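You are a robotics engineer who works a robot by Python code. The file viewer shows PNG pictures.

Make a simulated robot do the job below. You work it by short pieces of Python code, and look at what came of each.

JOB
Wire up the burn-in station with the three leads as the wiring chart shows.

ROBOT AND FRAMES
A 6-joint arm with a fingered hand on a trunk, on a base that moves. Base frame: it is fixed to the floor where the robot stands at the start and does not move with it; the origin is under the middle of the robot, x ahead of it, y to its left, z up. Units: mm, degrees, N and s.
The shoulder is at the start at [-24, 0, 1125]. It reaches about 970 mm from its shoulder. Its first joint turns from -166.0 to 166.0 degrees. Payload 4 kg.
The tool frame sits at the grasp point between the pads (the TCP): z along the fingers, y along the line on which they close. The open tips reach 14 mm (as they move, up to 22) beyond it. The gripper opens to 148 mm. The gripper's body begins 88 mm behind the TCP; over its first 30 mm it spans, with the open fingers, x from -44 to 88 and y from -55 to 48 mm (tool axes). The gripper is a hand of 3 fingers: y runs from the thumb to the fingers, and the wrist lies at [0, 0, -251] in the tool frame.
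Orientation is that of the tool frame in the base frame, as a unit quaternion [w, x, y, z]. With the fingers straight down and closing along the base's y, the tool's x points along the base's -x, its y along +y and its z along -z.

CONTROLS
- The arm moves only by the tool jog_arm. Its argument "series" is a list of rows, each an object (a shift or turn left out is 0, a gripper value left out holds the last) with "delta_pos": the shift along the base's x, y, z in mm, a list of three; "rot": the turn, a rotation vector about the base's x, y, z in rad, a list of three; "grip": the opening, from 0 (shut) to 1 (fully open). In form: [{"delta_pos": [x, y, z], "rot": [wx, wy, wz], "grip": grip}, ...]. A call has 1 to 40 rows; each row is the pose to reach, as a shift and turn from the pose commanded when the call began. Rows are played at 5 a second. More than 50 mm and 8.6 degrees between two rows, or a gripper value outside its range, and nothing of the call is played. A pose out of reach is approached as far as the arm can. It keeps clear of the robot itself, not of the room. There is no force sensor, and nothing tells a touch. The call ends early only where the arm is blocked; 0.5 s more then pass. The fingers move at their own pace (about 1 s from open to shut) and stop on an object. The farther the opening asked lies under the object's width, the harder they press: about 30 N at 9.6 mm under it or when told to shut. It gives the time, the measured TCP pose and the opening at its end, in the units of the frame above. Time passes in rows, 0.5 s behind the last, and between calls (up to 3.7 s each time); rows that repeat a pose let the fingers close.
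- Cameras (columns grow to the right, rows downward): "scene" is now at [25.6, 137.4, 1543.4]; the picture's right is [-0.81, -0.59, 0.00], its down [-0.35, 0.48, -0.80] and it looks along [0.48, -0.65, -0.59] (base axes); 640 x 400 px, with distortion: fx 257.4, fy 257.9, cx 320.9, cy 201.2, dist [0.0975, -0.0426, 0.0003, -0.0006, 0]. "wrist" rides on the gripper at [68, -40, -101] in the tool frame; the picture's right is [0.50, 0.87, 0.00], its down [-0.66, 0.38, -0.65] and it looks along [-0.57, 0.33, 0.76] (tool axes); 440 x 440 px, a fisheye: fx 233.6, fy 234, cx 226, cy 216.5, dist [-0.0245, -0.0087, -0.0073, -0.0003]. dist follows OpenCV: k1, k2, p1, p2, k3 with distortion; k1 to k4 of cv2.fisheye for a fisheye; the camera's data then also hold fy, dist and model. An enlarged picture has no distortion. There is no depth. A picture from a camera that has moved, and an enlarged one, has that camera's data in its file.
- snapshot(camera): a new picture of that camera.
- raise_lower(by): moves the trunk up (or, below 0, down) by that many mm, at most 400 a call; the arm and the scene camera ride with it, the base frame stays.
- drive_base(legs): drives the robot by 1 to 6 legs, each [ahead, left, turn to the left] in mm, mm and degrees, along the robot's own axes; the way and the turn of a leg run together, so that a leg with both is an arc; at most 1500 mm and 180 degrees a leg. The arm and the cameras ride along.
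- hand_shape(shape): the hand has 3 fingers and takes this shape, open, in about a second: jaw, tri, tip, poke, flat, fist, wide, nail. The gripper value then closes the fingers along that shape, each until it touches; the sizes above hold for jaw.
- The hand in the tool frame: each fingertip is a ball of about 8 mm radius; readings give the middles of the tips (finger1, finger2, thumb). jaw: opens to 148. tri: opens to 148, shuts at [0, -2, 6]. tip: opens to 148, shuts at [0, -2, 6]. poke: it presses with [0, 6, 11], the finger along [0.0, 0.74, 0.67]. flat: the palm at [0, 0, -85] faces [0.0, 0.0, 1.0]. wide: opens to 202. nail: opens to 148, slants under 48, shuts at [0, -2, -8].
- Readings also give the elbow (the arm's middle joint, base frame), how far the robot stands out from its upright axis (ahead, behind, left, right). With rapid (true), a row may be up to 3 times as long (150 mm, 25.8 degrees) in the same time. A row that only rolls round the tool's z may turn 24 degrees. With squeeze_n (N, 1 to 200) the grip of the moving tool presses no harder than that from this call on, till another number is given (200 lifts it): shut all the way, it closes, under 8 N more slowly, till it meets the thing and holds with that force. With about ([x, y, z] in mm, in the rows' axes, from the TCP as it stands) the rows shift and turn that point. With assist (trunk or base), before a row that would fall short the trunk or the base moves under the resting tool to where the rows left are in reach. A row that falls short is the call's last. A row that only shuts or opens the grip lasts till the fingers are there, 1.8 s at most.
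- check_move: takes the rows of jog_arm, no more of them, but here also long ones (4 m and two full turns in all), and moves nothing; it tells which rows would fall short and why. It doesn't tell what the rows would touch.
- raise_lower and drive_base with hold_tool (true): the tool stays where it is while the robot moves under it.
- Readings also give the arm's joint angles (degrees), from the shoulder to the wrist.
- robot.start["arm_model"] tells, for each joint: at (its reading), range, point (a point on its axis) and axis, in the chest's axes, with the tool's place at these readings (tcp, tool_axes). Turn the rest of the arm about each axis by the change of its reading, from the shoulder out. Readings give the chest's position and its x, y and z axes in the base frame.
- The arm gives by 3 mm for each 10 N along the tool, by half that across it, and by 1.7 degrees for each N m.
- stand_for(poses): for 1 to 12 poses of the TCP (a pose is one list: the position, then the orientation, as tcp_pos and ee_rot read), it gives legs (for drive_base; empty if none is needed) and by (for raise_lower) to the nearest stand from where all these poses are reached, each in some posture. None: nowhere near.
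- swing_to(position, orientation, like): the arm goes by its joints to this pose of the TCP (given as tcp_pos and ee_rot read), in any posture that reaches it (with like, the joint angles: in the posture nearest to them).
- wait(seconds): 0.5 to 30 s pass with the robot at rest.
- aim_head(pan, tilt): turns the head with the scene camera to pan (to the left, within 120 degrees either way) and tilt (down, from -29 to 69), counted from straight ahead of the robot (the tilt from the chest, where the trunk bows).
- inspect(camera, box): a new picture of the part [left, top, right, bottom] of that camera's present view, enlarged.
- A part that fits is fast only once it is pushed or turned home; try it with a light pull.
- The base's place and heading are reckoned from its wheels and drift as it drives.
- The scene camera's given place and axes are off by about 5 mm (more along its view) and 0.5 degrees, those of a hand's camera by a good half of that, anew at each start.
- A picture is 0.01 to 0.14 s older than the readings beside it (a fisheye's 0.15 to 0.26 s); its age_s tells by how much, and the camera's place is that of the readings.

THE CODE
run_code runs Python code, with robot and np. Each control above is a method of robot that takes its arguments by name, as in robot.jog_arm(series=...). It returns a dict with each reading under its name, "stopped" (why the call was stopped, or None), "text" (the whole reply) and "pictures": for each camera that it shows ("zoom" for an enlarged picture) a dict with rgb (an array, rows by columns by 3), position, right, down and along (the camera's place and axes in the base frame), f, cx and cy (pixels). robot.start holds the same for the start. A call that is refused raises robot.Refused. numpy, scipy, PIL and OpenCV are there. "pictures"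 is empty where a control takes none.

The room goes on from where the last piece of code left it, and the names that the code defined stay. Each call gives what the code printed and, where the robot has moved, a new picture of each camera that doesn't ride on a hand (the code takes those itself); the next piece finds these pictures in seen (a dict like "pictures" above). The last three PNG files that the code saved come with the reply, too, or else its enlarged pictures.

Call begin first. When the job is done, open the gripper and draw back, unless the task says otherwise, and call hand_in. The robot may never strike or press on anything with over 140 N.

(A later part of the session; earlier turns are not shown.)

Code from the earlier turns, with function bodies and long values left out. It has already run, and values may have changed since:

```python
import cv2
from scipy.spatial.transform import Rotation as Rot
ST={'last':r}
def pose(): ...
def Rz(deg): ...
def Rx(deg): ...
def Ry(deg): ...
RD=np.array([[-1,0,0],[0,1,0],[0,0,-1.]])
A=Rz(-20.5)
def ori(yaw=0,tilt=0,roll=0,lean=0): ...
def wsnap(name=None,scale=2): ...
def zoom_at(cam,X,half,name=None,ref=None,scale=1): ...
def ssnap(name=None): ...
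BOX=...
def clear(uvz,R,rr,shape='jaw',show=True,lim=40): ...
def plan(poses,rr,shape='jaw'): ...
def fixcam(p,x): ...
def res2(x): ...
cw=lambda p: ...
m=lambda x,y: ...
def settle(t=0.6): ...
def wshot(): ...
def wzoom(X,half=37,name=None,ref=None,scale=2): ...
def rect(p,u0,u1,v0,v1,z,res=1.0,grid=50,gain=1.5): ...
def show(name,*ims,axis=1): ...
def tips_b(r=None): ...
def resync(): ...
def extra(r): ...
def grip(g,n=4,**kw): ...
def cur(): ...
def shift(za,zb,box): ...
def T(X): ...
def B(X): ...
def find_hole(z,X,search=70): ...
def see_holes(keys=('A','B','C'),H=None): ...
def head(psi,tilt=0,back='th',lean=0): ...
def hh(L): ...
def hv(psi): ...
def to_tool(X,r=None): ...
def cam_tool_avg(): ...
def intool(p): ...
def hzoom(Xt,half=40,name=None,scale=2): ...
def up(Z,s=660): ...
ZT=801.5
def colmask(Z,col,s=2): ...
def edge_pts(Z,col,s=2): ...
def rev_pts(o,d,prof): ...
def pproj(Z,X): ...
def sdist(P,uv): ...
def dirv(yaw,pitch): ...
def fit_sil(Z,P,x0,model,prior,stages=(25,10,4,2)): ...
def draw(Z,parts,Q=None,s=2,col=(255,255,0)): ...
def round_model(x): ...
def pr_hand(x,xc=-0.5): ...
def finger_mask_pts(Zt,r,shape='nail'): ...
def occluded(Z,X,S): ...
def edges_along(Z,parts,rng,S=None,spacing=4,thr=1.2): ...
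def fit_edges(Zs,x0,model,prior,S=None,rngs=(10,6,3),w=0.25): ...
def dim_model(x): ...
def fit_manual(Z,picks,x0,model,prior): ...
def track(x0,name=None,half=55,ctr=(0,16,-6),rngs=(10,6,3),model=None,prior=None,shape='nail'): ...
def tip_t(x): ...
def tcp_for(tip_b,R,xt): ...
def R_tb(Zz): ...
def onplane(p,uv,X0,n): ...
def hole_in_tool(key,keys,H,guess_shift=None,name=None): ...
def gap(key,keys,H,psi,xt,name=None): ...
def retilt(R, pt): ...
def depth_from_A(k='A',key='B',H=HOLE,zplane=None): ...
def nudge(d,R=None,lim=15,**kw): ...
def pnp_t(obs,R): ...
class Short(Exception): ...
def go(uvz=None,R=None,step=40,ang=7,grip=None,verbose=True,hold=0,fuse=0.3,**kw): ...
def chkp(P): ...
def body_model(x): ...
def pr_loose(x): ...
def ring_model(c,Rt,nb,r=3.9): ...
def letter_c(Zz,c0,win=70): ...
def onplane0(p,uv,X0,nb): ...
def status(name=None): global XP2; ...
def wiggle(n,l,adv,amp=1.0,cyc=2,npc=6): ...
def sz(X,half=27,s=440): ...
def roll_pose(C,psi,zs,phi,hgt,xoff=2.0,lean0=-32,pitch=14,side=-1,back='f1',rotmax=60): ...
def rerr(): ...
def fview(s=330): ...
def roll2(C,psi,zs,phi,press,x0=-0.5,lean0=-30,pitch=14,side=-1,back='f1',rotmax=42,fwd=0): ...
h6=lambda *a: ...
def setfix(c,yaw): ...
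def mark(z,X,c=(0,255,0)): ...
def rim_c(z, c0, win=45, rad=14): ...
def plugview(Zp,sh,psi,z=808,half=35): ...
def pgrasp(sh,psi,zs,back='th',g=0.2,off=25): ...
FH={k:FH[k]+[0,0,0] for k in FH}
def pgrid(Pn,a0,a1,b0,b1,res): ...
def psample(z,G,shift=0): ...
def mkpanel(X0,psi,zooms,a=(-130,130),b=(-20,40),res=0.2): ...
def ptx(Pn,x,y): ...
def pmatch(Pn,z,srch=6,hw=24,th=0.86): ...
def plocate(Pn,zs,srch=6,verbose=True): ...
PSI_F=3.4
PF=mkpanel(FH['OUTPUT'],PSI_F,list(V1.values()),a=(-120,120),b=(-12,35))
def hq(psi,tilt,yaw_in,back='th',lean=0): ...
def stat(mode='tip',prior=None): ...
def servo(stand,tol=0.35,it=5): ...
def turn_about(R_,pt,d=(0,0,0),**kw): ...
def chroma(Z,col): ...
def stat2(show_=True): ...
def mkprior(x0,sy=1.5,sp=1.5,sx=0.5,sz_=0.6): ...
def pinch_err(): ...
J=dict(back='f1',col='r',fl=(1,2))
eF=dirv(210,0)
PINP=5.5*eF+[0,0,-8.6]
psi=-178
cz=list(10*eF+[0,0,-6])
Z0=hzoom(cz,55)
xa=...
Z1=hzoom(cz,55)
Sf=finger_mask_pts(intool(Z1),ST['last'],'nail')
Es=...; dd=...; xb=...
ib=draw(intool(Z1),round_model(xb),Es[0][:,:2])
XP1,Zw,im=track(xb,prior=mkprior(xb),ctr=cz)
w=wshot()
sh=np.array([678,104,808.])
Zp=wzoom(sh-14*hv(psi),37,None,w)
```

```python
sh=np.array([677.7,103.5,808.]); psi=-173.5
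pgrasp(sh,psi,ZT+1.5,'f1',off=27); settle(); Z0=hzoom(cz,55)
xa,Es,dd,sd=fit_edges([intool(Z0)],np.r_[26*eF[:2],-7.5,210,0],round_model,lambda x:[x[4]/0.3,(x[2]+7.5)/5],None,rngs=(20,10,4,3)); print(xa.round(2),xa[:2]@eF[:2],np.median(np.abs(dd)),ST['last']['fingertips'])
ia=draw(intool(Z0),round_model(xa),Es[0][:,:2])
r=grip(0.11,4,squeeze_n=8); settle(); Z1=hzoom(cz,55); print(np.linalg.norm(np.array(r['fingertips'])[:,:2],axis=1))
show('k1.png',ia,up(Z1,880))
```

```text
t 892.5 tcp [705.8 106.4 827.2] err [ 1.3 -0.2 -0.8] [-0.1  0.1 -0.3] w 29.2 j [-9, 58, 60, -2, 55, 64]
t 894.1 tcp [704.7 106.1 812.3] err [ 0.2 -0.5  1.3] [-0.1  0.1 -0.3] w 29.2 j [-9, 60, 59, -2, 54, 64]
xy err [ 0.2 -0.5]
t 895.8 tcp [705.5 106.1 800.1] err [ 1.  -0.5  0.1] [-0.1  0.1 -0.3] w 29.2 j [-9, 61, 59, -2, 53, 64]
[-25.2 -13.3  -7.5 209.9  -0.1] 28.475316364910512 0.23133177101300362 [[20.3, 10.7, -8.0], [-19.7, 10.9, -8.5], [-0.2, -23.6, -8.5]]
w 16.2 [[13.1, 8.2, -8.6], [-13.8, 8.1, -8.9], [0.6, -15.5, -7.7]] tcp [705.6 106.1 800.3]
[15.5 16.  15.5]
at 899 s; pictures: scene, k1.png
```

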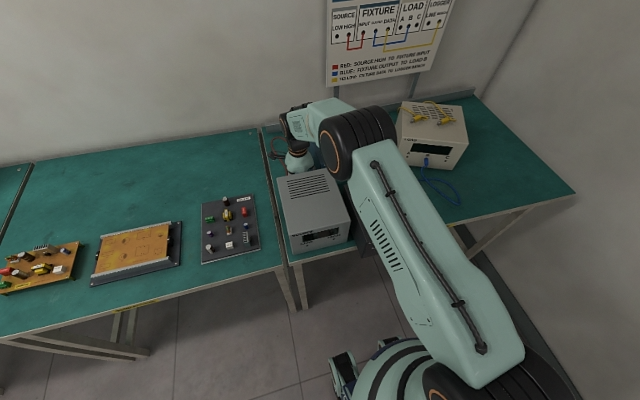

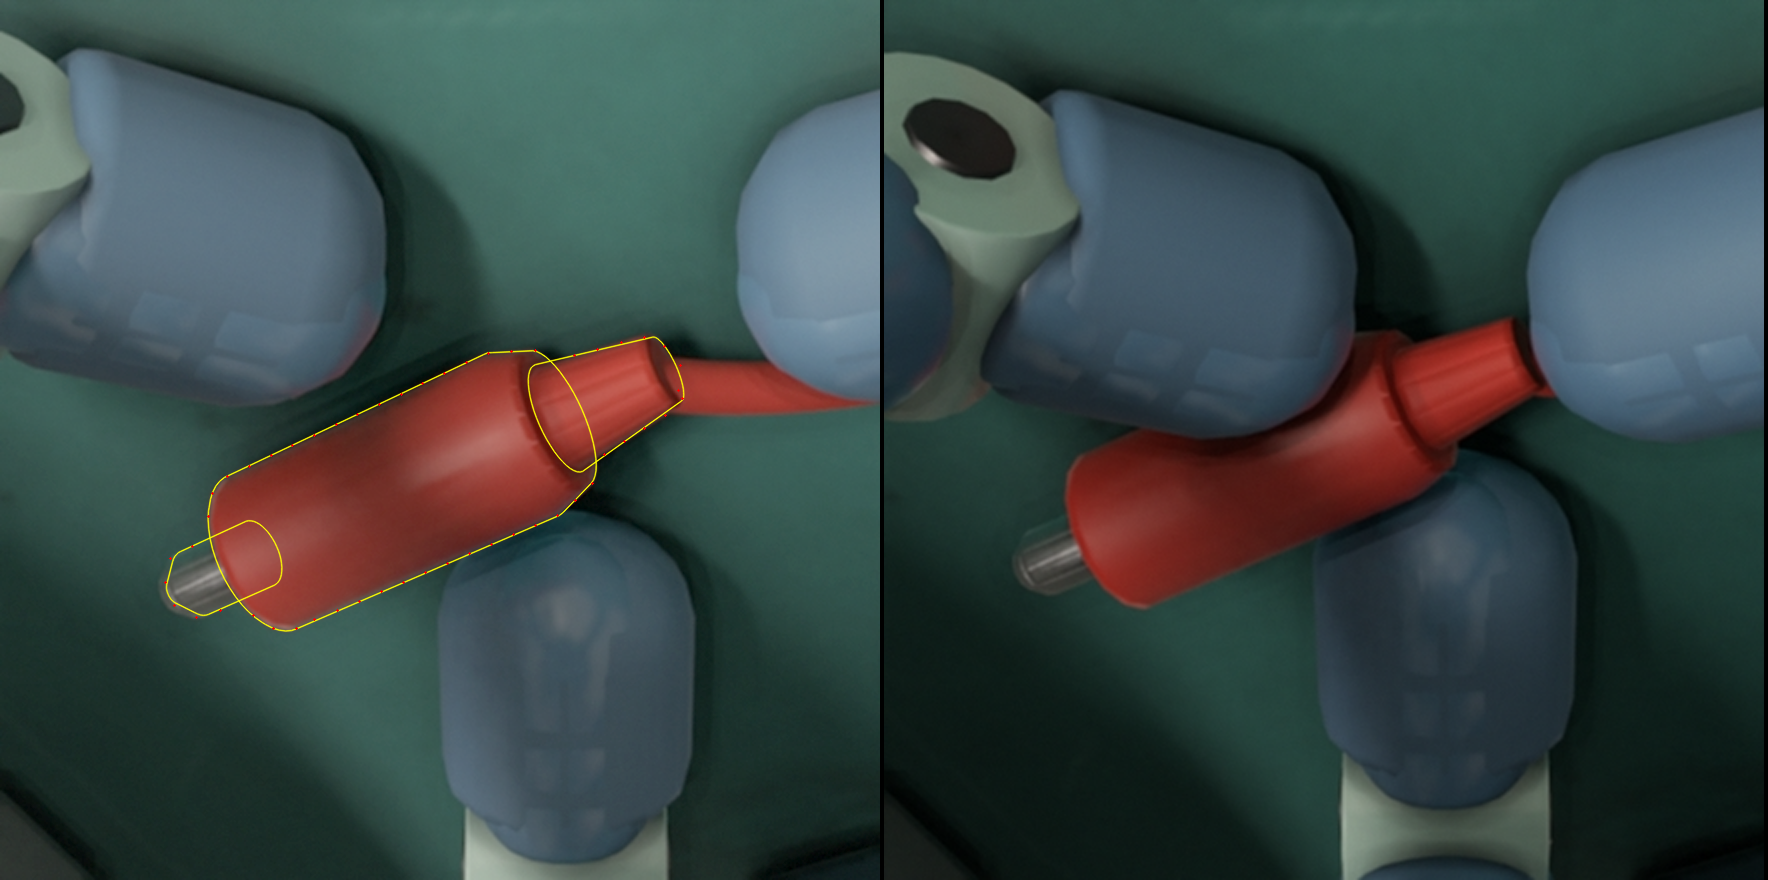

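```python
r=grip(0.055,4,squeeze_n=8); r=grip(0,3,squeeze_n=8); settle(); Z1=hzoom(cz,55); Sf=finger_mask_pts(intool(Z1),ST['last'],'nail')
xb,Es,dd,sd=fit_edges([chroma(intool(Z1),'r')],xa,body_model,lambda x:[x[4]/0.3,(x[2]-xa[2])/0.5],Sf,rngs=(24,12,6,3)); print(xb.round(2),xb[:2]@eF[:2],np.median(np.abs(dd)))
ib=draw(intool(Z1),round_model(xb),Es[0][:,:2])
nudge([0,0,14],step=4); grip(0,3,squeeze_n=10)
XP1,Zw,im=track(xb,prior=mkprior(xb),ctr=cz)
show('k1.png',ib,im)
```

```text
w 12.5 [[10.2, 6.5, -9.5], [-10.9, 7.1, -9.5], [0.5, -13.8, -8.8]] tcp [705.6 106.  800.3]
w 12.4 [[10.5, 5.9, -9.6], [-10.9, 7.1, -9.5], [0.5, -13.8, -8.8]] tcp [705.6 106.1 800.3]
[-24.7 -18.   -7.5 215.1  -0. ] 30.392976485001284 0.2209310548698511
t 902.7 tcp [705.7 106.5 813.5] err [ 1.2 -0.1 -0.5] [-0.1  0.1 -0.3] w 12.4 j [-9, 59, 60, -2, 54, 64]
w 11.7 [[10.5, 5.9, -9.6], [-10.9, 7.1, -9.5], [1.0, -12.6, -9.2]] tcp [705.7 106.6 813.3]
plug in hand [-24.33, -17.58, -7.52, 214.83, -0.97] med 0.27 n 87 tips [[10.5, 5.9, -9.6], [-10.9, 7.1, -9.5], [1.0, -12.6, -9.2]]
at 904 s; pictures: scene, k1.png
```

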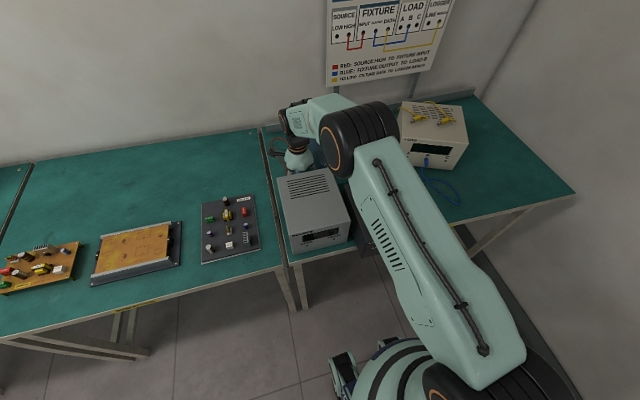

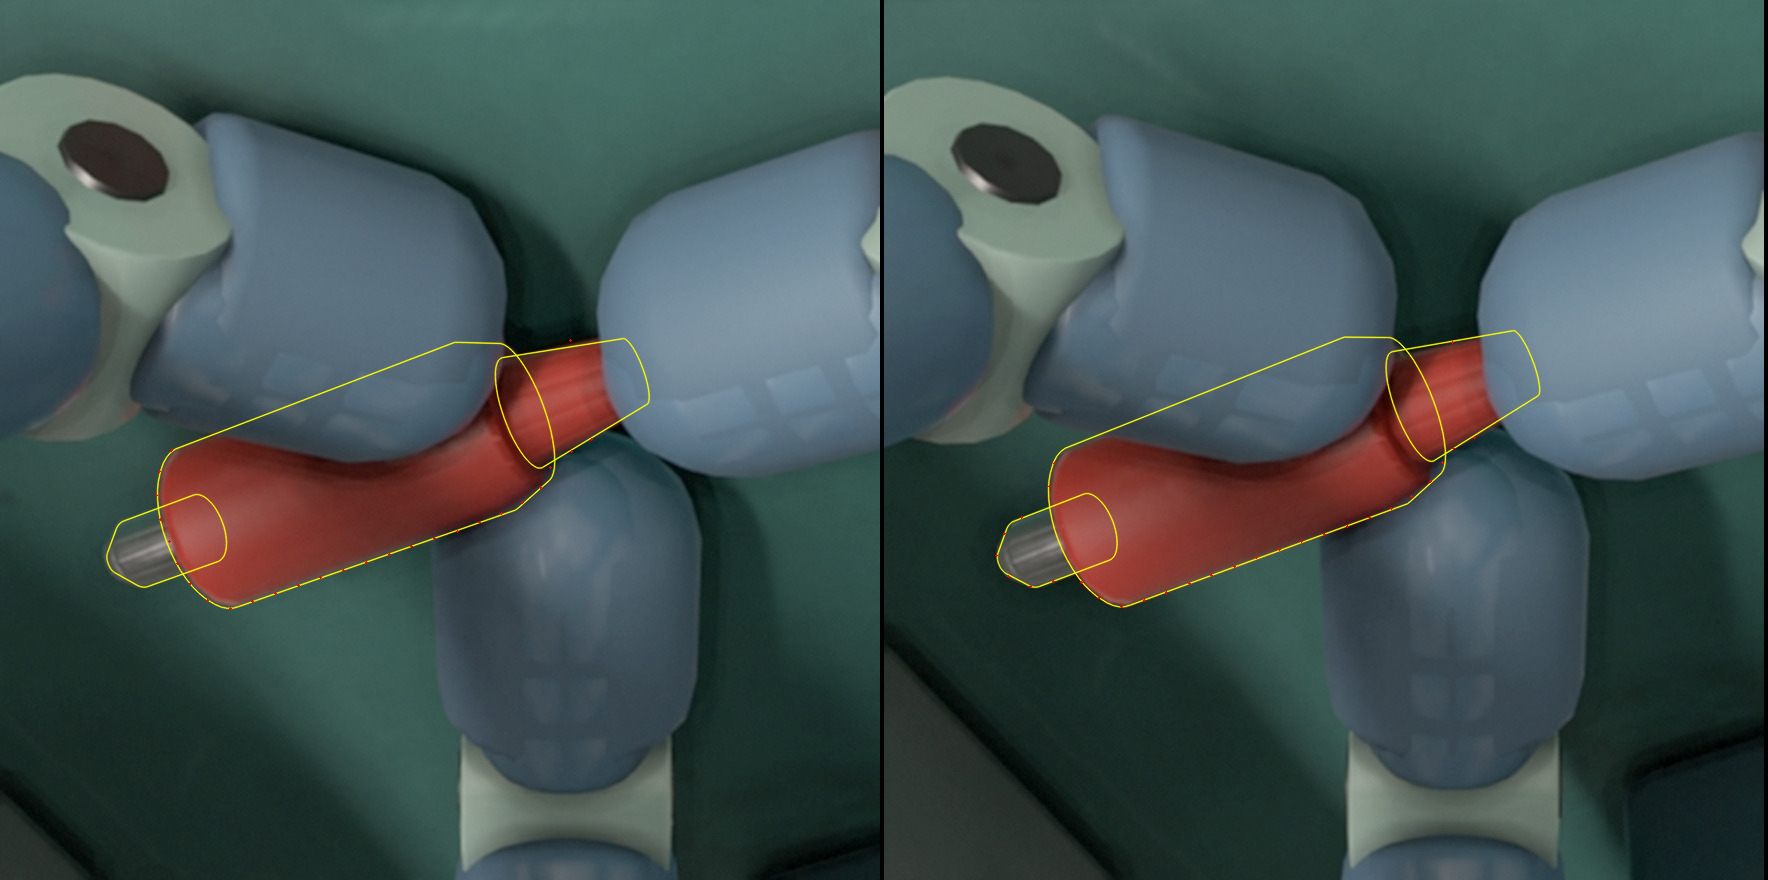

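```python
J.update(Pn=PF,hole=FH['INPUT'],aux=[FH['OUTPUT']+[0,0,18]],x=XP1,x0=XP1.copy()); XT=tip_t(XP1); n,l=PF['n'],PF['l']
BOX['source']['c']=[535,105]
for lean in (5,8,11):
    for tilt,d in ((2,-10),(2,3.5),(15,8.5)):
        R_=hq(PSI_F,tilt,212 if tilt<5 else 210,'f1',lean); a=FH['INPUT']+(d-32.8)*n-(A.T@R_)@PINP; print(lean,tilt,d,end=' '); clear(a,R_,13,'nail',lim=25)
R_=hq(PSI_F,2,212,'f1',9); a=tcp_for(FH['INPUT']+PF['shift']-11*n,R_,XT)
P=[((705,100,945),head(-160,0,'f1')),((670,60,950),head(-80,0,'f1')),(a+[0,0,112],hq(PSI_F,2,212,'f1',0)),(a+[0,0,80],R_),(a,R_)]
plan(P,13,'nail'); chkp(P)
```

```text
5 2 -10 {'source': (0.5, 'palm'), 'logger': (13.6, 'f1.0'), 'fixture': (12.4, 'th.0')}
5 2 3.5 {'source': (0.4, 'palm'), 'fixture': (-1.1, 'th.0')}
5 15 8.5 {'source': (-2.6, 'palm'), 'logger': (16.2, 'cam'), 'fixture': (2.4, 'th.0')}
8 2 -10 {'source': (3.5, 'palm'), 'logger': (13.8, 'f1.0'), 'fixture': (12.4, 'th.0')}
8 2 3.5 {'source': (5.0, 'palm'), 'fixture': (-1.1, 'th.0')}
8 15 8.5 {'source': (0.4, 'palm'), 'logger': (15.9, 'cam'), 'fixture': (1.8, 'th.0')}
11 2 -10 {'source': (7.3, 'palm'), 'logger': (13.9, 'f1.0'), 'fixture': (12.3, 'th.0')}
11 2 3.5 {'source': (9.7, 'palm'), 'fixture': (-1.2, 'th.0')}
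11 15 8.5 {'source': (4.5, 'palm'), 'logger': (16.2, 'cam'), 'fixture': (1.1, 'th.0')}
[705. 100. 945.] [-8.7 47.7  0.  59.9 -1.3 64.8 49.7] True
   clear {'source': (22.6, 'palm'), 'fixture': (12.7, 'f2.0'), 'table': (10.5, 'f1.2')}
[670.  60. 950.] [ -5.5  40.4   0.   73.5  -0.8  58.6 -33.6] True
   clear {'source': (25.6, 'th.1')}
[645.2  -7.7 947.6] [   1.1   35.2    0.    84.1    0.4   51.1 -126.1] True
   clear {'source': (17.7, 'f1.2')}
[645.2  -7.7 915.6] [   5.    38.7    0.    83.9   12.9   49.8 -138.3] True
   clear {'source': (13.0, 'f2.2'), 'logger': (34.6, 'f1.1')}
[645.2  -7.7 835.6] [   4.9   46.6    0.    83.8   14.7   42.2 -140.8] True
   clear {'source': (0.2, 'palm'), 'logger': (11.1, 'f1.0'), 'fixture': (14.8, 'th.0'), 'table': (31.3, 'th.2')}
14 every row is in reach
at 904 s; pictures: scene
```

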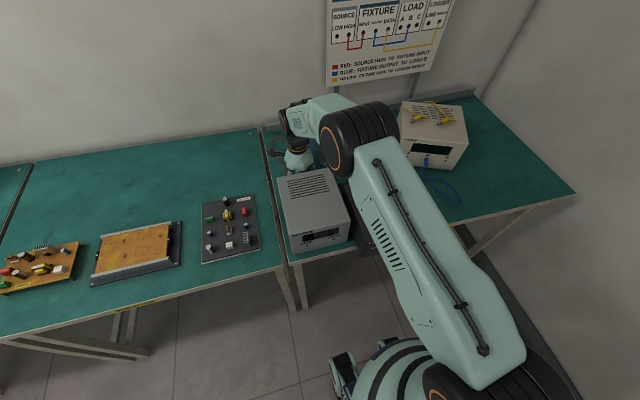

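```python
LEAN=13
R_=hq(PSI_F,2,212,'f1',LEAN); a=tcp_for(FH['INPUT']+PF['shift']-10*n,R_,XT)
go((705,104,900),None,step=12)
for q,Rq in P[:2]: go(q,Rq,step=15,ang=6)
go(a+[0,0,112],hq(PSI_F,2,212,'f1',0),step=15,ang=6); go(a+[0,0,80],R_,step=12,ang=4)
XP1,Zw,im=track(XP1,prior=mkprior(J['x0']),ctr=cz); w=wshot(); Sx=ssnap(); Zs=zoom_at('scene',[720,80,850],80,None,Sx)
show('k1.png',cv2.resize(im,(600,600)),up(w,600)); show('k2.png',up(Zs,1000))
```

```text
t 906.1 tcp [706.6 103.9 901.6] err [ 1.6 -0.1  1.6] [-0.1  0.1 -0.3] w 11.6 j [-9, 51, 60, -1, 61, 64]
t 907.0 tcp [705.3  99.9 945.3] err [ 0.3 -0.1  0.3] [ 0.  -0.3  0. ] w 11.4 j [-9, 48, 60, -1, 65, 50]
t 910.3 tcp [669.3  60.4 949.5] err [-0.7  0.4 -0.5] [-0.  -0.1 -0.1] w 11.4 j [-5, 40, 74, -1, 59, -34]
t 914.0 tcp [645.4  -8.2 949.5] err [-0.7 -1.1  1.6] [ 0.  -0.  -0.1] w 11.3 j [1, 35, 84, 0, 52, -126]
t 915.4 tcp [647.2  -6.5 915. ] err [ 1.1  0.7 -0.9] [-0.2 -0.  -0.1] w 11.3 j [7, 40, 83, 18, 52, -143]
plug in hand [-23.99, -17.49, -7.84, 215.47, -1.81] med 0.3 n 86 tips [[9.4, 6.1, -8.8], [-10.9, 7.1, -9.5], [1.0, -12.6, -9.2]]
at 919 s; pictures: scene, k1.png, k2.png
```

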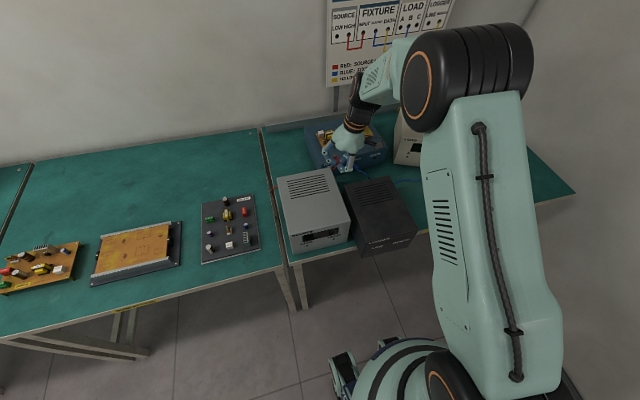

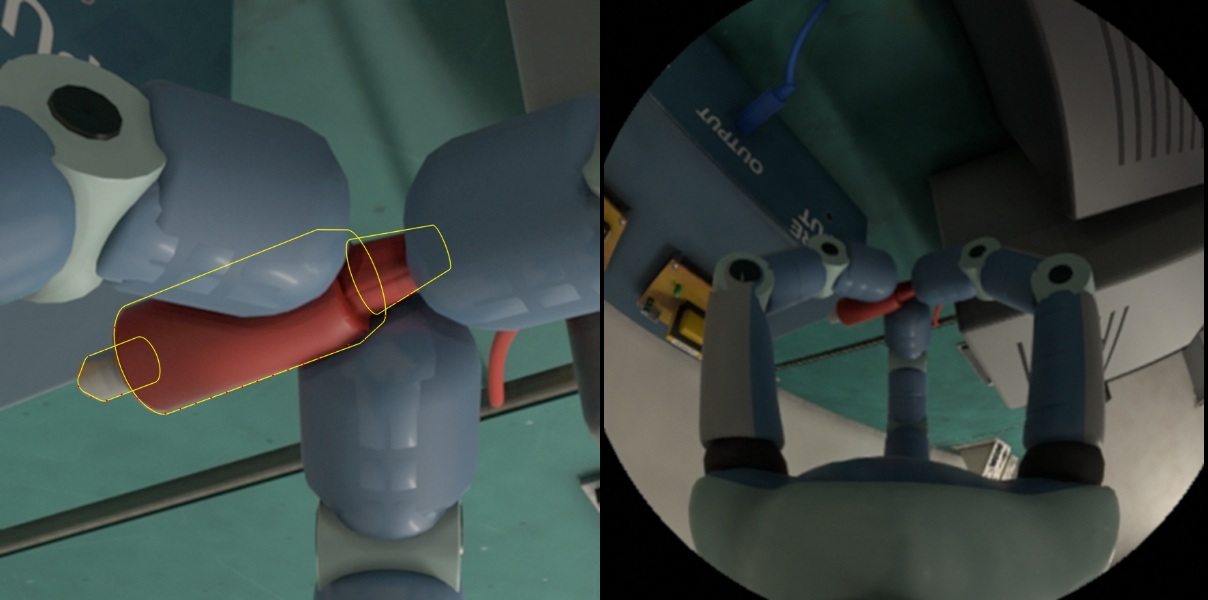

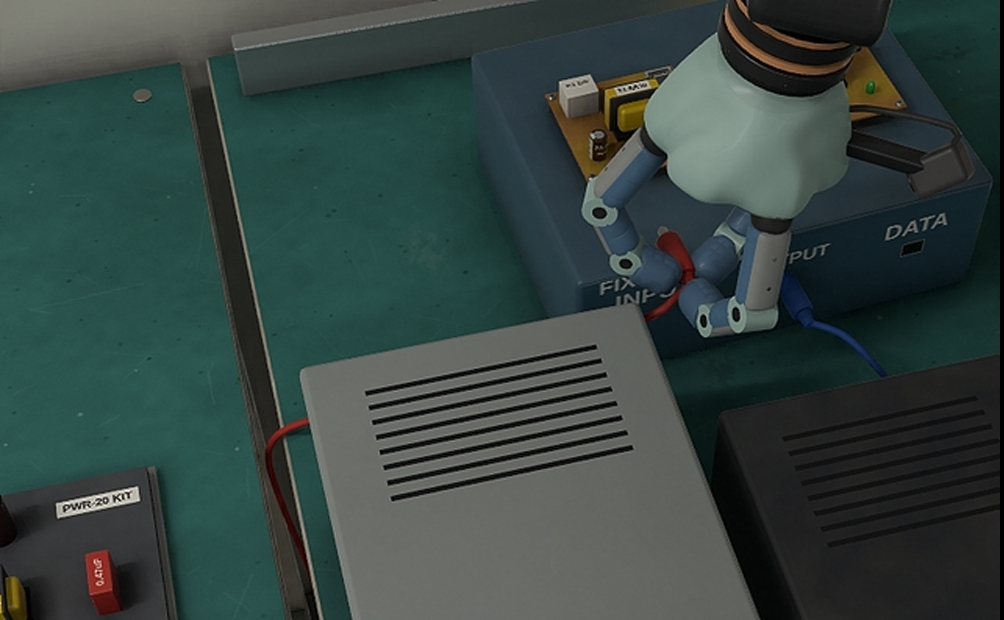

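```python
Zs=zoom_at('scene',[520,215,780],70,None,Sx); Zs2=zoom_at('scene',[480,215,560],90,None,Sx)
show('k1.png',up(Zs,1000),up(Zs2,1000),axis=0)
```

```text
at 922 s; pictures: k1.png
```

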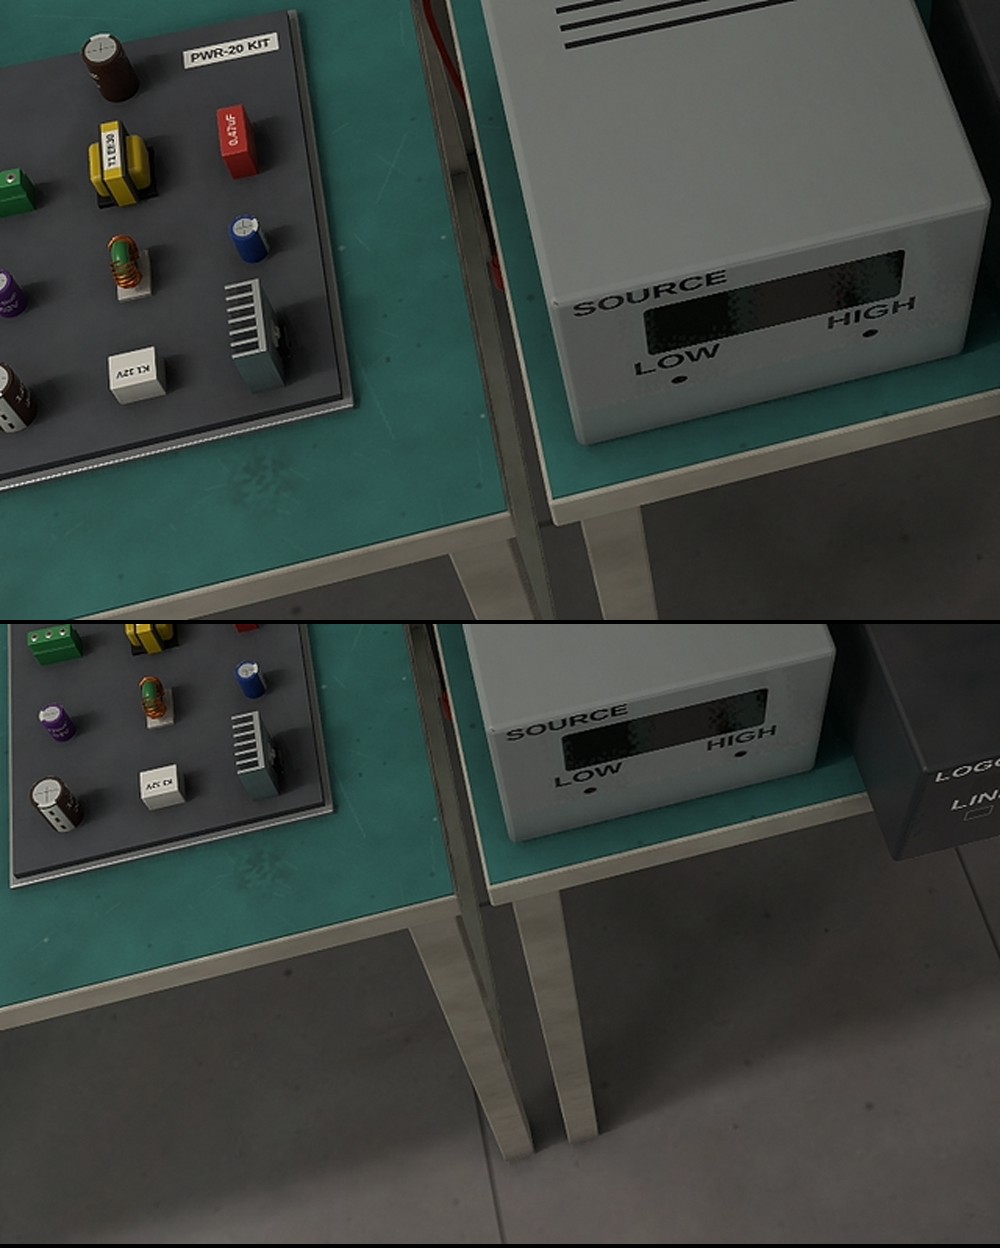

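```python
J['x']=XP1; J['x0']=XP1.copy(); XT=tip_t(XP1)
a=tcp_for(FH['INPUT']+PF['shift']-10*n,R_,XT); go(a+[0,0,35],R_,step=8); go(a,R_,step=5,hold=1)
i1=stat(); w=wsnap(); Sx=ssnap(); Zs=zoom_at('scene',[660,0,900],45,None,Sx); p_,Rm=pose(); clear(T(p_)-PF['shift'],Rm,13,'nail')
show('k1.png',cv2.resize(i1,(700,700)),up(w,700)); show('k2.png',up(Zs,1000))
```

```text
t 923.8 tcp [645.9  -6.  870.3] err [-0.6  0.8 -0.2] [-0.2 -0.1 -0.1] w 11.3 j [6, 44, 83, 19, 47, -145]
t 925.7 tcp [646.7  -7.1 835.3] err [ 0.2 -0.3 -0.2] [-0.2 -0.1 -0.1] w 11.3 j [6, 47, 83, 20, 44, -146]
  hole-tip 9.64 0.05 0.81 | hole-sh 18.10 -0.53 1.28 gap 17.90 | pitch 3.1 yaw -4.0 | lag -0.0 0.1 -0.0 | x [-24.1, -17.6, -7.9, 215.5, -1.8] med 0.26 shift [-1.6  2.9 -1. ]
{'source': (8.5, 'palm'), 'logger': (14.3, 'f1.0'), 'fixture': (11.8, 'th.0'), 'table': (31.3, 'th.2')}
at 926 s; pictures: scene, k1.png, k2.png
```

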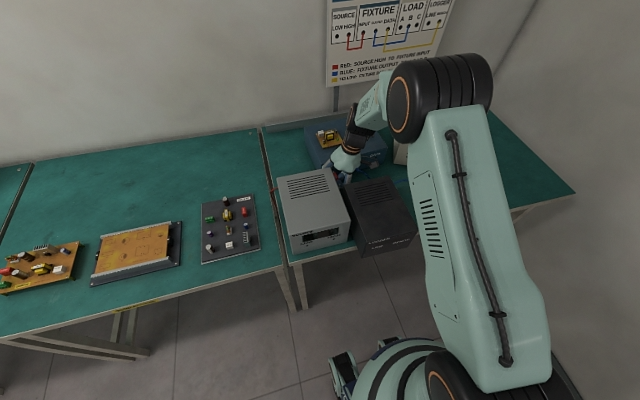

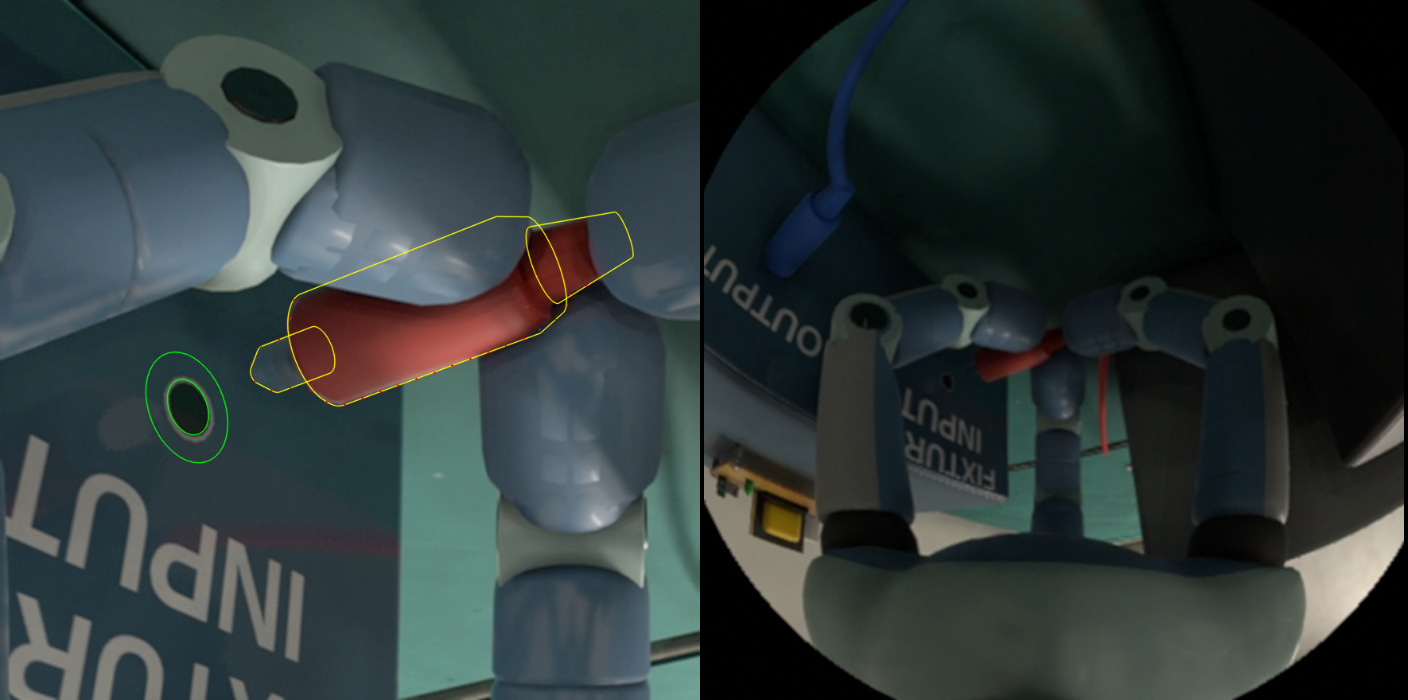

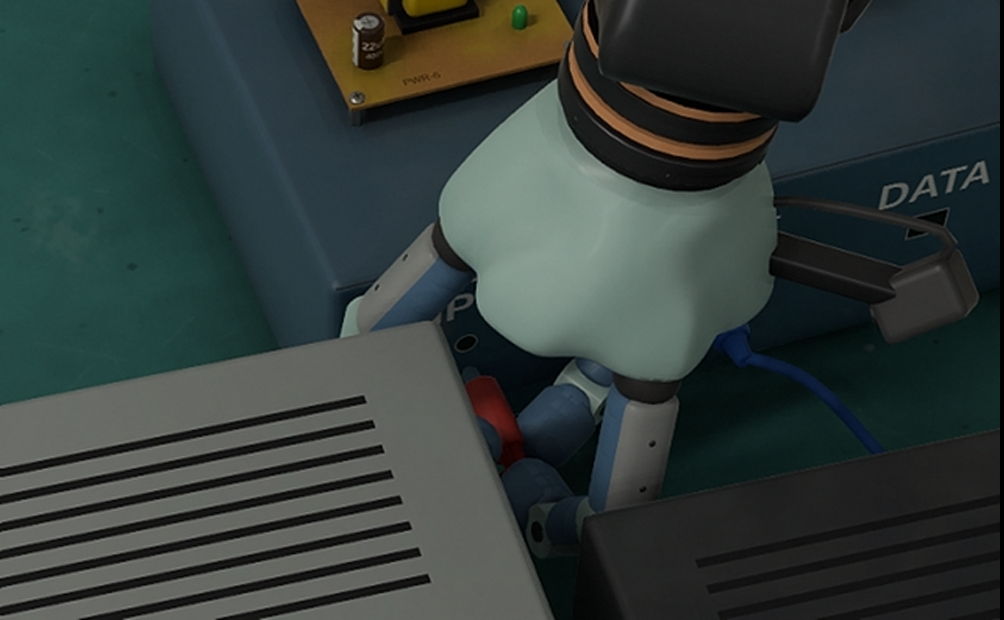

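```python
i1=servo(2,it=4,tol=0.45)
nudge((J['vt']@n+3.0)*n+(J['vt']-(J['vt']@n)*n)*0.7,verbose=False); i2=stat()
wiggle(n,l,1.5,0.7); i3=stat2()
show('k1.png',*[cv2.resize(i,(640,640)) for i in (i1,i2,i3)]);p_,Rm=pose(); clear(T(p_)-PF['shift'],Rm,13,'nail')
```

```text
hole-tip 9.47 -0.13 0.94 | hole-sh 17.94 -0.66 1.35 gap 17.95 | pitch 2.8 yaw -3.6 | lag -0.0 0.1 -0.0 | x [-24.3, -17.7, -7.7, 215.3, -1.5] med 0.23 shift [-1.6  2.9 -1. ]
  hole-tip 2.57 0.72 1.12 | hole-sh 11.04 0.20 1.52 gap 11.05 | pitch 2.7 yaw -3.5 | lag -0.1 2.3 0.8 | x [-24.5, -17.7, -7.6, 215.2, -1.4] med 0.23 shift [-1.2  1.3 -1.2]
  hole-tip 2.24 -0.69 -0.48 | hole-sh 10.71 -1.18 -0.07 gap 10.77 | pitch 2.7 yaw -3.3 | lag -0.1 -0.4 -0.4 | x [-24.5, -17.6, -7.7, 215.0, -1.4] med 0.21 shift [-0.4  1.2 -0.4]
  hole-tip 2.09 -0.85 -0.32 | hole-sh 10.57 -1.32 0.07 gap 10.79 | pitch 2.6 yaw -3.2 | lag -0.1 -1.0 -0.8 | x [-24.7, -17.6, -7.5, 214.9, -1.2] med 0.20 shift [-0.4  1.1 -0.3]
  hole-tip 2.37 0.08 0.62 | hole-sh 10.85 -0.40 1.02 gap 10.99 | pitch 2.7 yaw -3.3 | lag -1.2 1.1 0.7 | x [-24.6, -17.6, -7.6, 215.0, -1.3] med 0.20 shift [-1.3  1.3 -0.3]
  hole-tip -2.10 0.07 -0.55 | hole-sh 6.38 -0.28 -0.09 gap 6.20 | pitch 3.1 yaw -2.4 | lag 0.7 0.6 -0.1 | x [-25.3, -17.2, -7.8, 213.8, -1.5] med 0.22 shift [-1.   1.1 -0.8]
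err [-1.8 -0.4  0.1]
  gap 5.61 | pitch 2.4 yaw -2.6 | lag 1.8 0.3 -0.2 | x [-25.6, -17.4, -8.0, 214.3, -1.2] med 0.42 tips [[8.9, 6.4, -9.0], [-11.6, 7.0, -8.9], [1.0, -12.6, -9.2]]
{'source': (10.9, 'palm'), 'logger': (27.1, 'f1.0'), 'fixture': (-1.0, 'th.0'), 'table': (31.9, 'th.2')}
at 938 s; pictures: scene, k1.png
```

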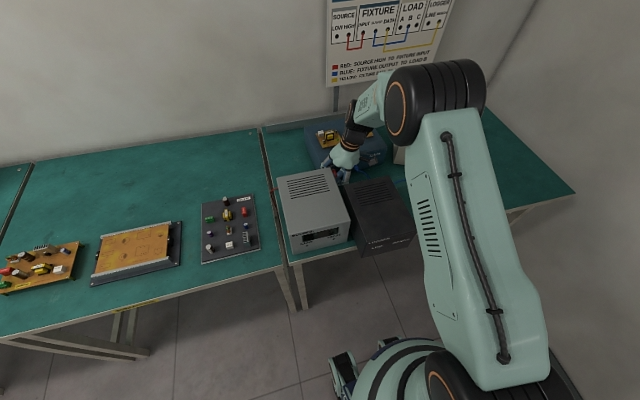

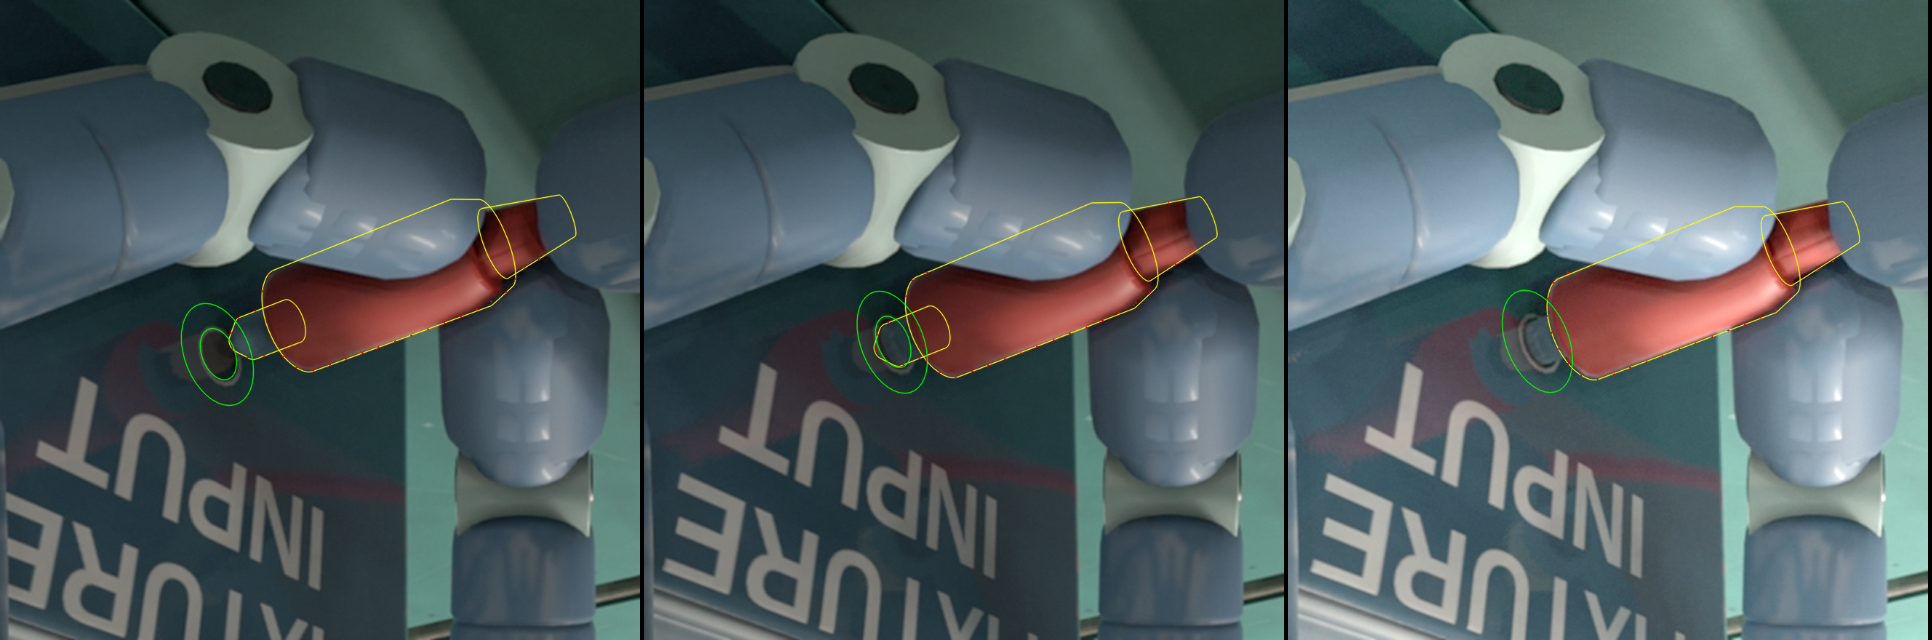

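```python
def hq2(psi,tilt,yaw_in,back='th',lean=0):
    y0={'th':90,'f1':210,'f2':330}[back]; c,s_=np.cos(np.radians(yaw_in-y0)),np.sin(np.radians(yaw_in-y0))
    return A@Rz(psi)@Rx(lean)@Ry(-tilt)@Rz({'th':-90,'f1':30,'f2':150}[back])@RD@np.array([[c,s_,0],[-s_,c,0],[0,0,1]])
print(np.degrees(Rot.from_matrix(hq2(PSI_F,2,212,'f1',13)@R_.T).as_rotvec()))
def instep(R_,adv,amp=1.1,k=0.7,maxlag=4.6):
    pe=pinch_err(); turn_about(R_,PINP,np.clip(k*pe,-2,2)); wiggle(J['Pn']['n'],J['Pn']['l'],float(np.clip(maxlag+0.8-J['lag']@J['Pn']['n'],0,adv)),amp)
    im=stat2(); p_,Rm=pose(); clear(T(p_)-J['Pn']['shift'],Rm,13,'nail',lim=10); return im
ims=[instep(hq2(PSI_F,t_,y_,'f1',LEAN),1.8) for t_,y_ in ((5,211),(8,210),(11,210))]
show('k1.png',*[cv2.resize(i,(640,640)) for i in ims])
```

```text
[ 0.   0.  -0.4]
err [-2.3 -0.9 -0.3]
  gap 4.28 | pitch 2.5 yaw 0.1 | lag 2.4 0.8 0.3 | x [-26.0, -15.9, -6.5, 210.7, 2.2] med 0.43 tips [[10.3, 7.3, -8.8], [-10.1, 7.9, -8.9], [1.0, -12.6, -9.2]]
{'fixture': (-0.0, 'th.0')}
err [-3.  -0.5 -0.9]
  gap 3.55 | pitch 1.8 yaw -1.4 | lag 3.1 0.2 0.9 | x [-25.6, -15.9, -5.1, 211.1, 5.6] med 0.35 tips [[9.4, 7.3, -8.9], [-10.1, 7.9, -8.9], [1.0, -12.6, -9.2]]
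{'fixture': (1.8, 'th.0')}
err [-2.5 -0.5 -1.7]
  gap 1.03 | pitch 2.3 yaw 1.2 | lag 2.5 0.2 1.7 | x [-26.1, -15.0, -3.5, 208.5, 8.8] med 0.40 tips [[9.4, 7.3, -8.9], [-10.1, 7.9, -8.9], [0.2, -13.0, -7.6]]
{'fixture': (2.0, 'th.0')}
at 951 s; pictures: scene, k1.png
```

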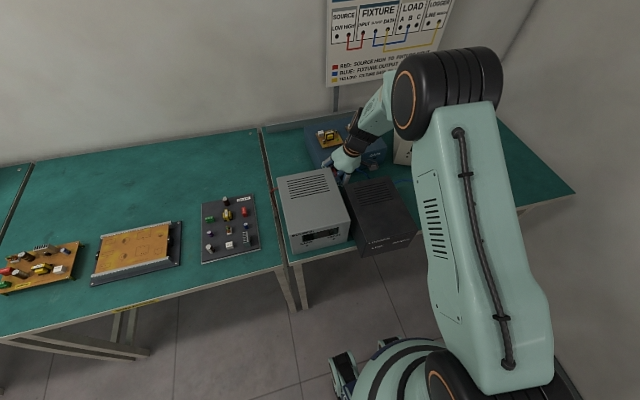

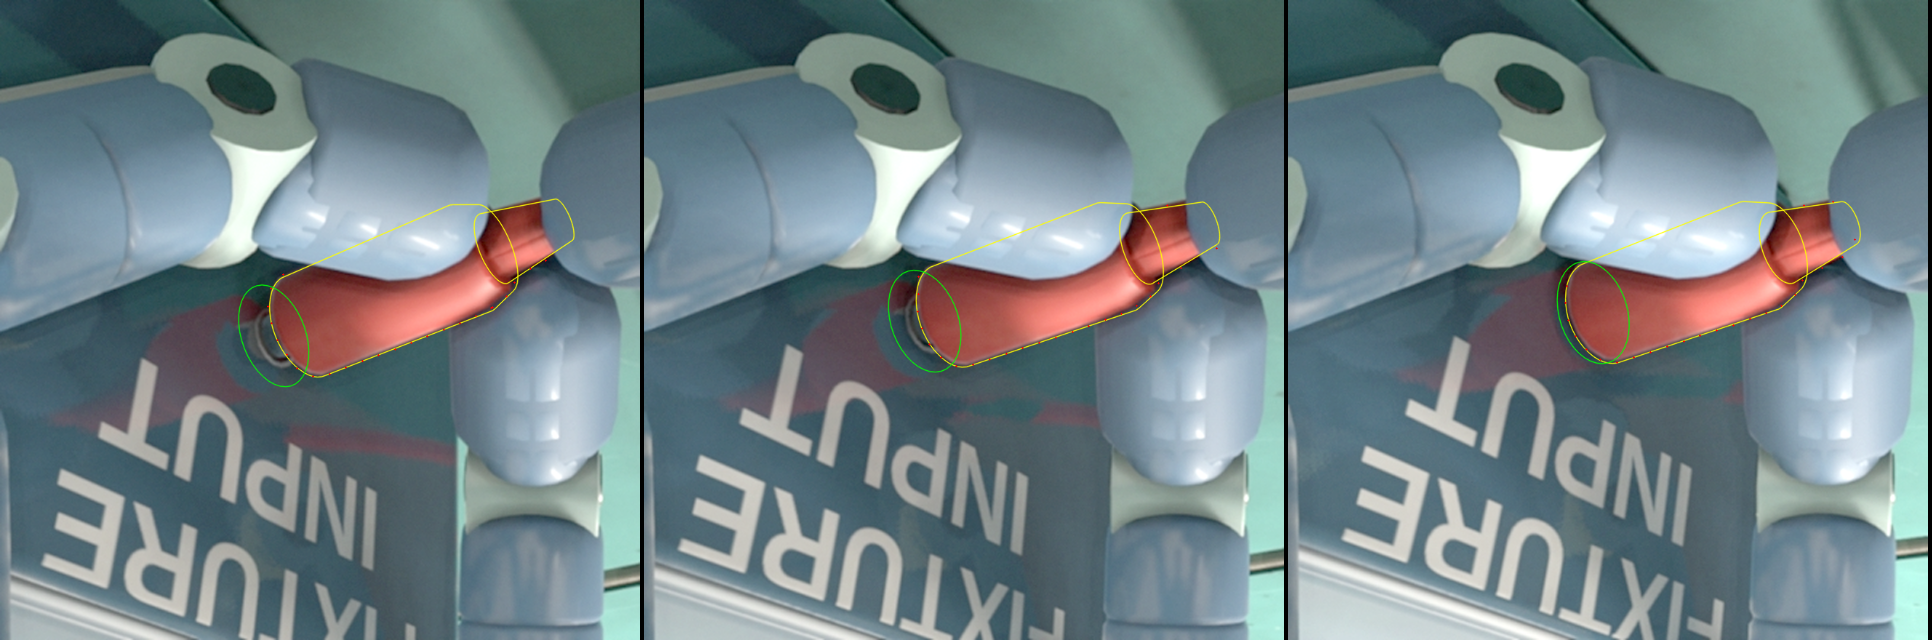

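```python
ims=[instep(hq2(PSI_F,12.5,210,'f1',LEAN),1.6) for i in range(2)]
if J['g']>0.3: ims.append(instep(hq2(PSI_F,13.5,210,'f1',LEAN),1.2))
print('pull'); nudge(-(J['lag']@n+1.5)*n,verbose=False,step=1.0); stat2()
nudge(-2.0*n,verbose=False,step=1.0); ims.append(stat2())
show('k1.png',*[cv2.resize(i,(600,600)) for i in ims[-3:]])
```

```text
err [-4.  -1.  -1.9]
  gap 0.22 | pitch 0.6 yaw 2.5 | lag 4.1 0.7 1.9 | x [-25.4, -14.8, -2.5, 207.6, 12.3] med 0.42 tips [[9.4, 7.4, -10.6], [-10.1, 7.9, -8.9], [0.2, -13.0, -7.6]]
{'source': (9.3, 'palm'), 'fixture': (3.1, 'th.0')}
err [-3.7 -1.6 -0.9]
  gap -0.09 | pitch 1.0 yaw -0.5 | lag 3.8 1.4 0.9 | x [-25.0, -14.9, -2.3, 210.5, 11.0] med 0.21 tips [[9.8, 7.4, -9.8], [-9.1, 8.9, -8.6], [0.2, -13.0, -7.6]]
{'fixture': (0.7, 'th.0')}
pull
  gap -0.14 | pitch -0.3 yaw 1.4 | lag -0.3 0.6 0.7 | x [-26.1, -15.7, -1.8, 208.8, 13.0] med 0.30 tips [[9.2, 5.8, -9.3], [-10.4, 7.8, -9.6], [0.2, -13.0, -7.6]]
  gap -0.13 | pitch 1.2 yaw -1.1 | lag 0.1 -0.3 0.5 | x [-26.9, -16.7, -1.7, 211.1, 10.8] med 0.22 tips [[8.4, 5.4, -10.2], [-11.6, 6.9, -8.4], [0.2, -13.0, -7.6]]
at 963 s; pictures: scene, k1.png
```

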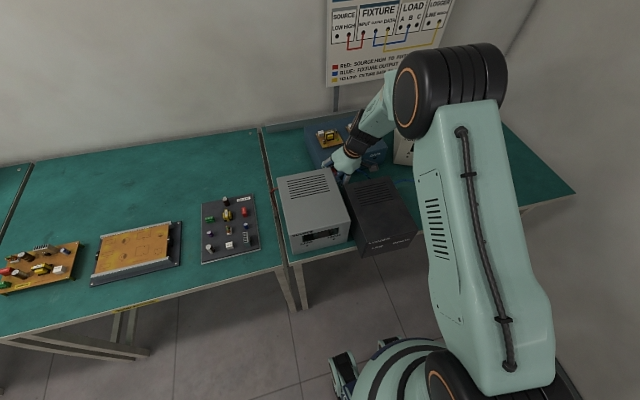

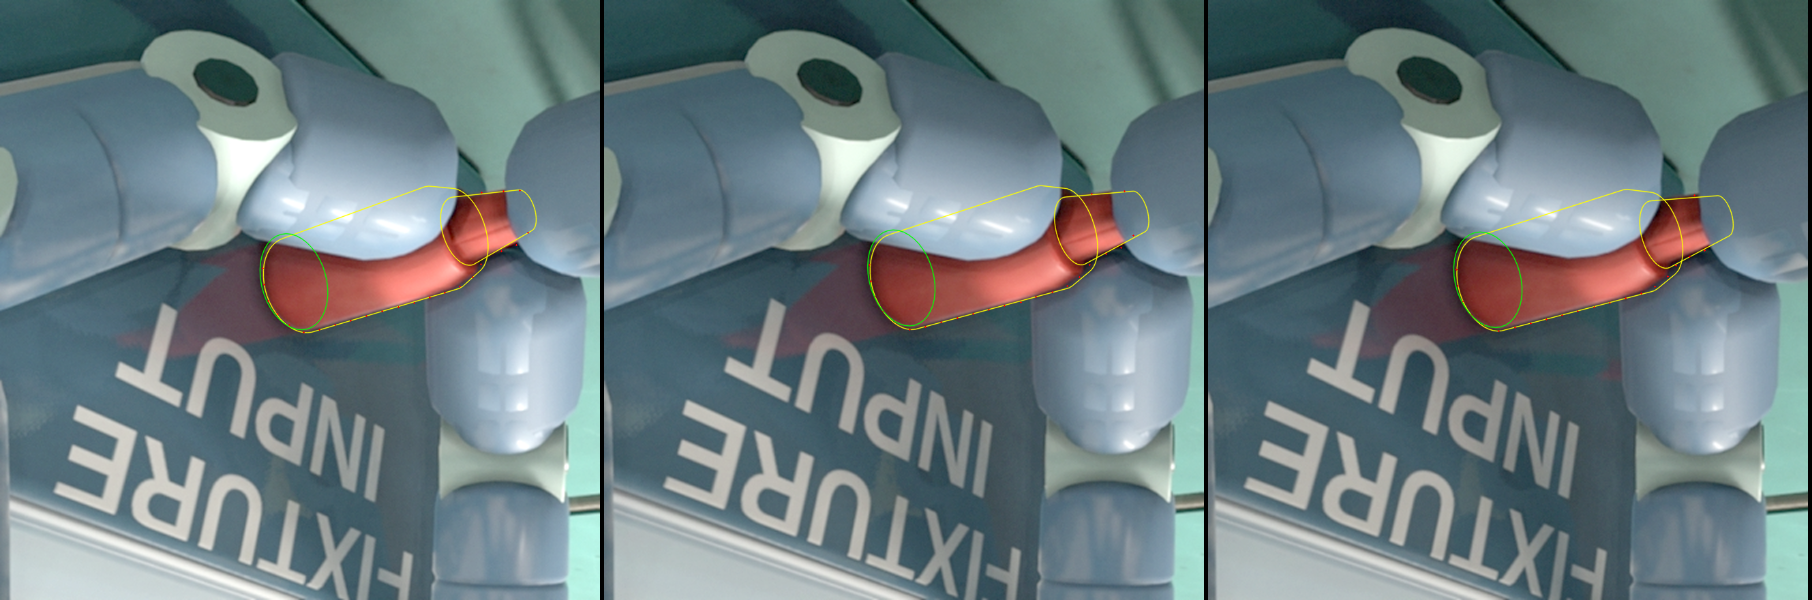

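```python
nudge(1.5*n,verbose=False); grip(0.15,4); i2=hzoom(list(J['ctr']),60); tz=(A.T@ST['cR'])[:,2]
go(cur()-25*tz,None,step=5,fuse=0); go(cur()+[0,-5,85],None,step=12)
P=[((670,40,1020),ori(-20,0,-30)),((680,120,980),ori(-120,0,-30))]; plan(P,60,'nail'); chkp(P)
go(*P[0],grip=0.8); go(*P[1]); Wr=wshot()
show('k1.png',up(i2,700),up(Wr,700)); show('k2.png',rect(Wr,560,800,-60,300,806,0.4,20))
```

```text
w 23.0 [[16.2, 9.3, -7.5], [-16.5, 10.1, -8.5], [-0.2, -19.4, -7.7]] tcp [665.1  -7.7 838.4]
t 967.0 tcp [659.8 -14.5 861.6] err [-0.3 -1.2 -0.4] [0.1 0.1 0.2] w 23.0 j [8, 42, 91, 30, 33, -154]
t 969.0 tcp [659.6 -18.5 947.3] err [-0.5 -0.3  0.3] [0.1 0.1 0.2] w 23.0 j [8, 33, 90, 25, 42, -147]
[ 670.   40. 1020.] [ -3.6  35.8   0.   69.8  -0.5  66.8 -35.7] True
   clear {'source': (10.5, 'f1.2'), 'logger': (27.0, 'f1.2')}
[680. 120. 980.] [-10.9  41.8   0.   65.6  -1.6  65.2  72.1] True
   clear {'source': (37.1, 'th.2')}
10 would fall short: row 10 (row 10: joint 6 at its end (1 is at the shoulder); short by 6.0 mm and 131.0 degrees; another posture of the arm reaches the last pose; with assist the robot looks for a place from which the rows are in reach)
t 971.8 tcp [ 669.9   38.7 1020. ] err [-0.1 -1.3  0. ] [ 0.1 -0.3 -0.1] w 117.6 j [-3, 35, 70, 0, 66, -36]
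t 975.3 tcp [679.9 120.  980.7] err [-0.1 -0.   0.7] [-0.3  0.   0.3] w 117.6 j [-11, 42, 66, -2, 65, 72]
at 976 s; pictures: scene, k1.png, k2.png
```

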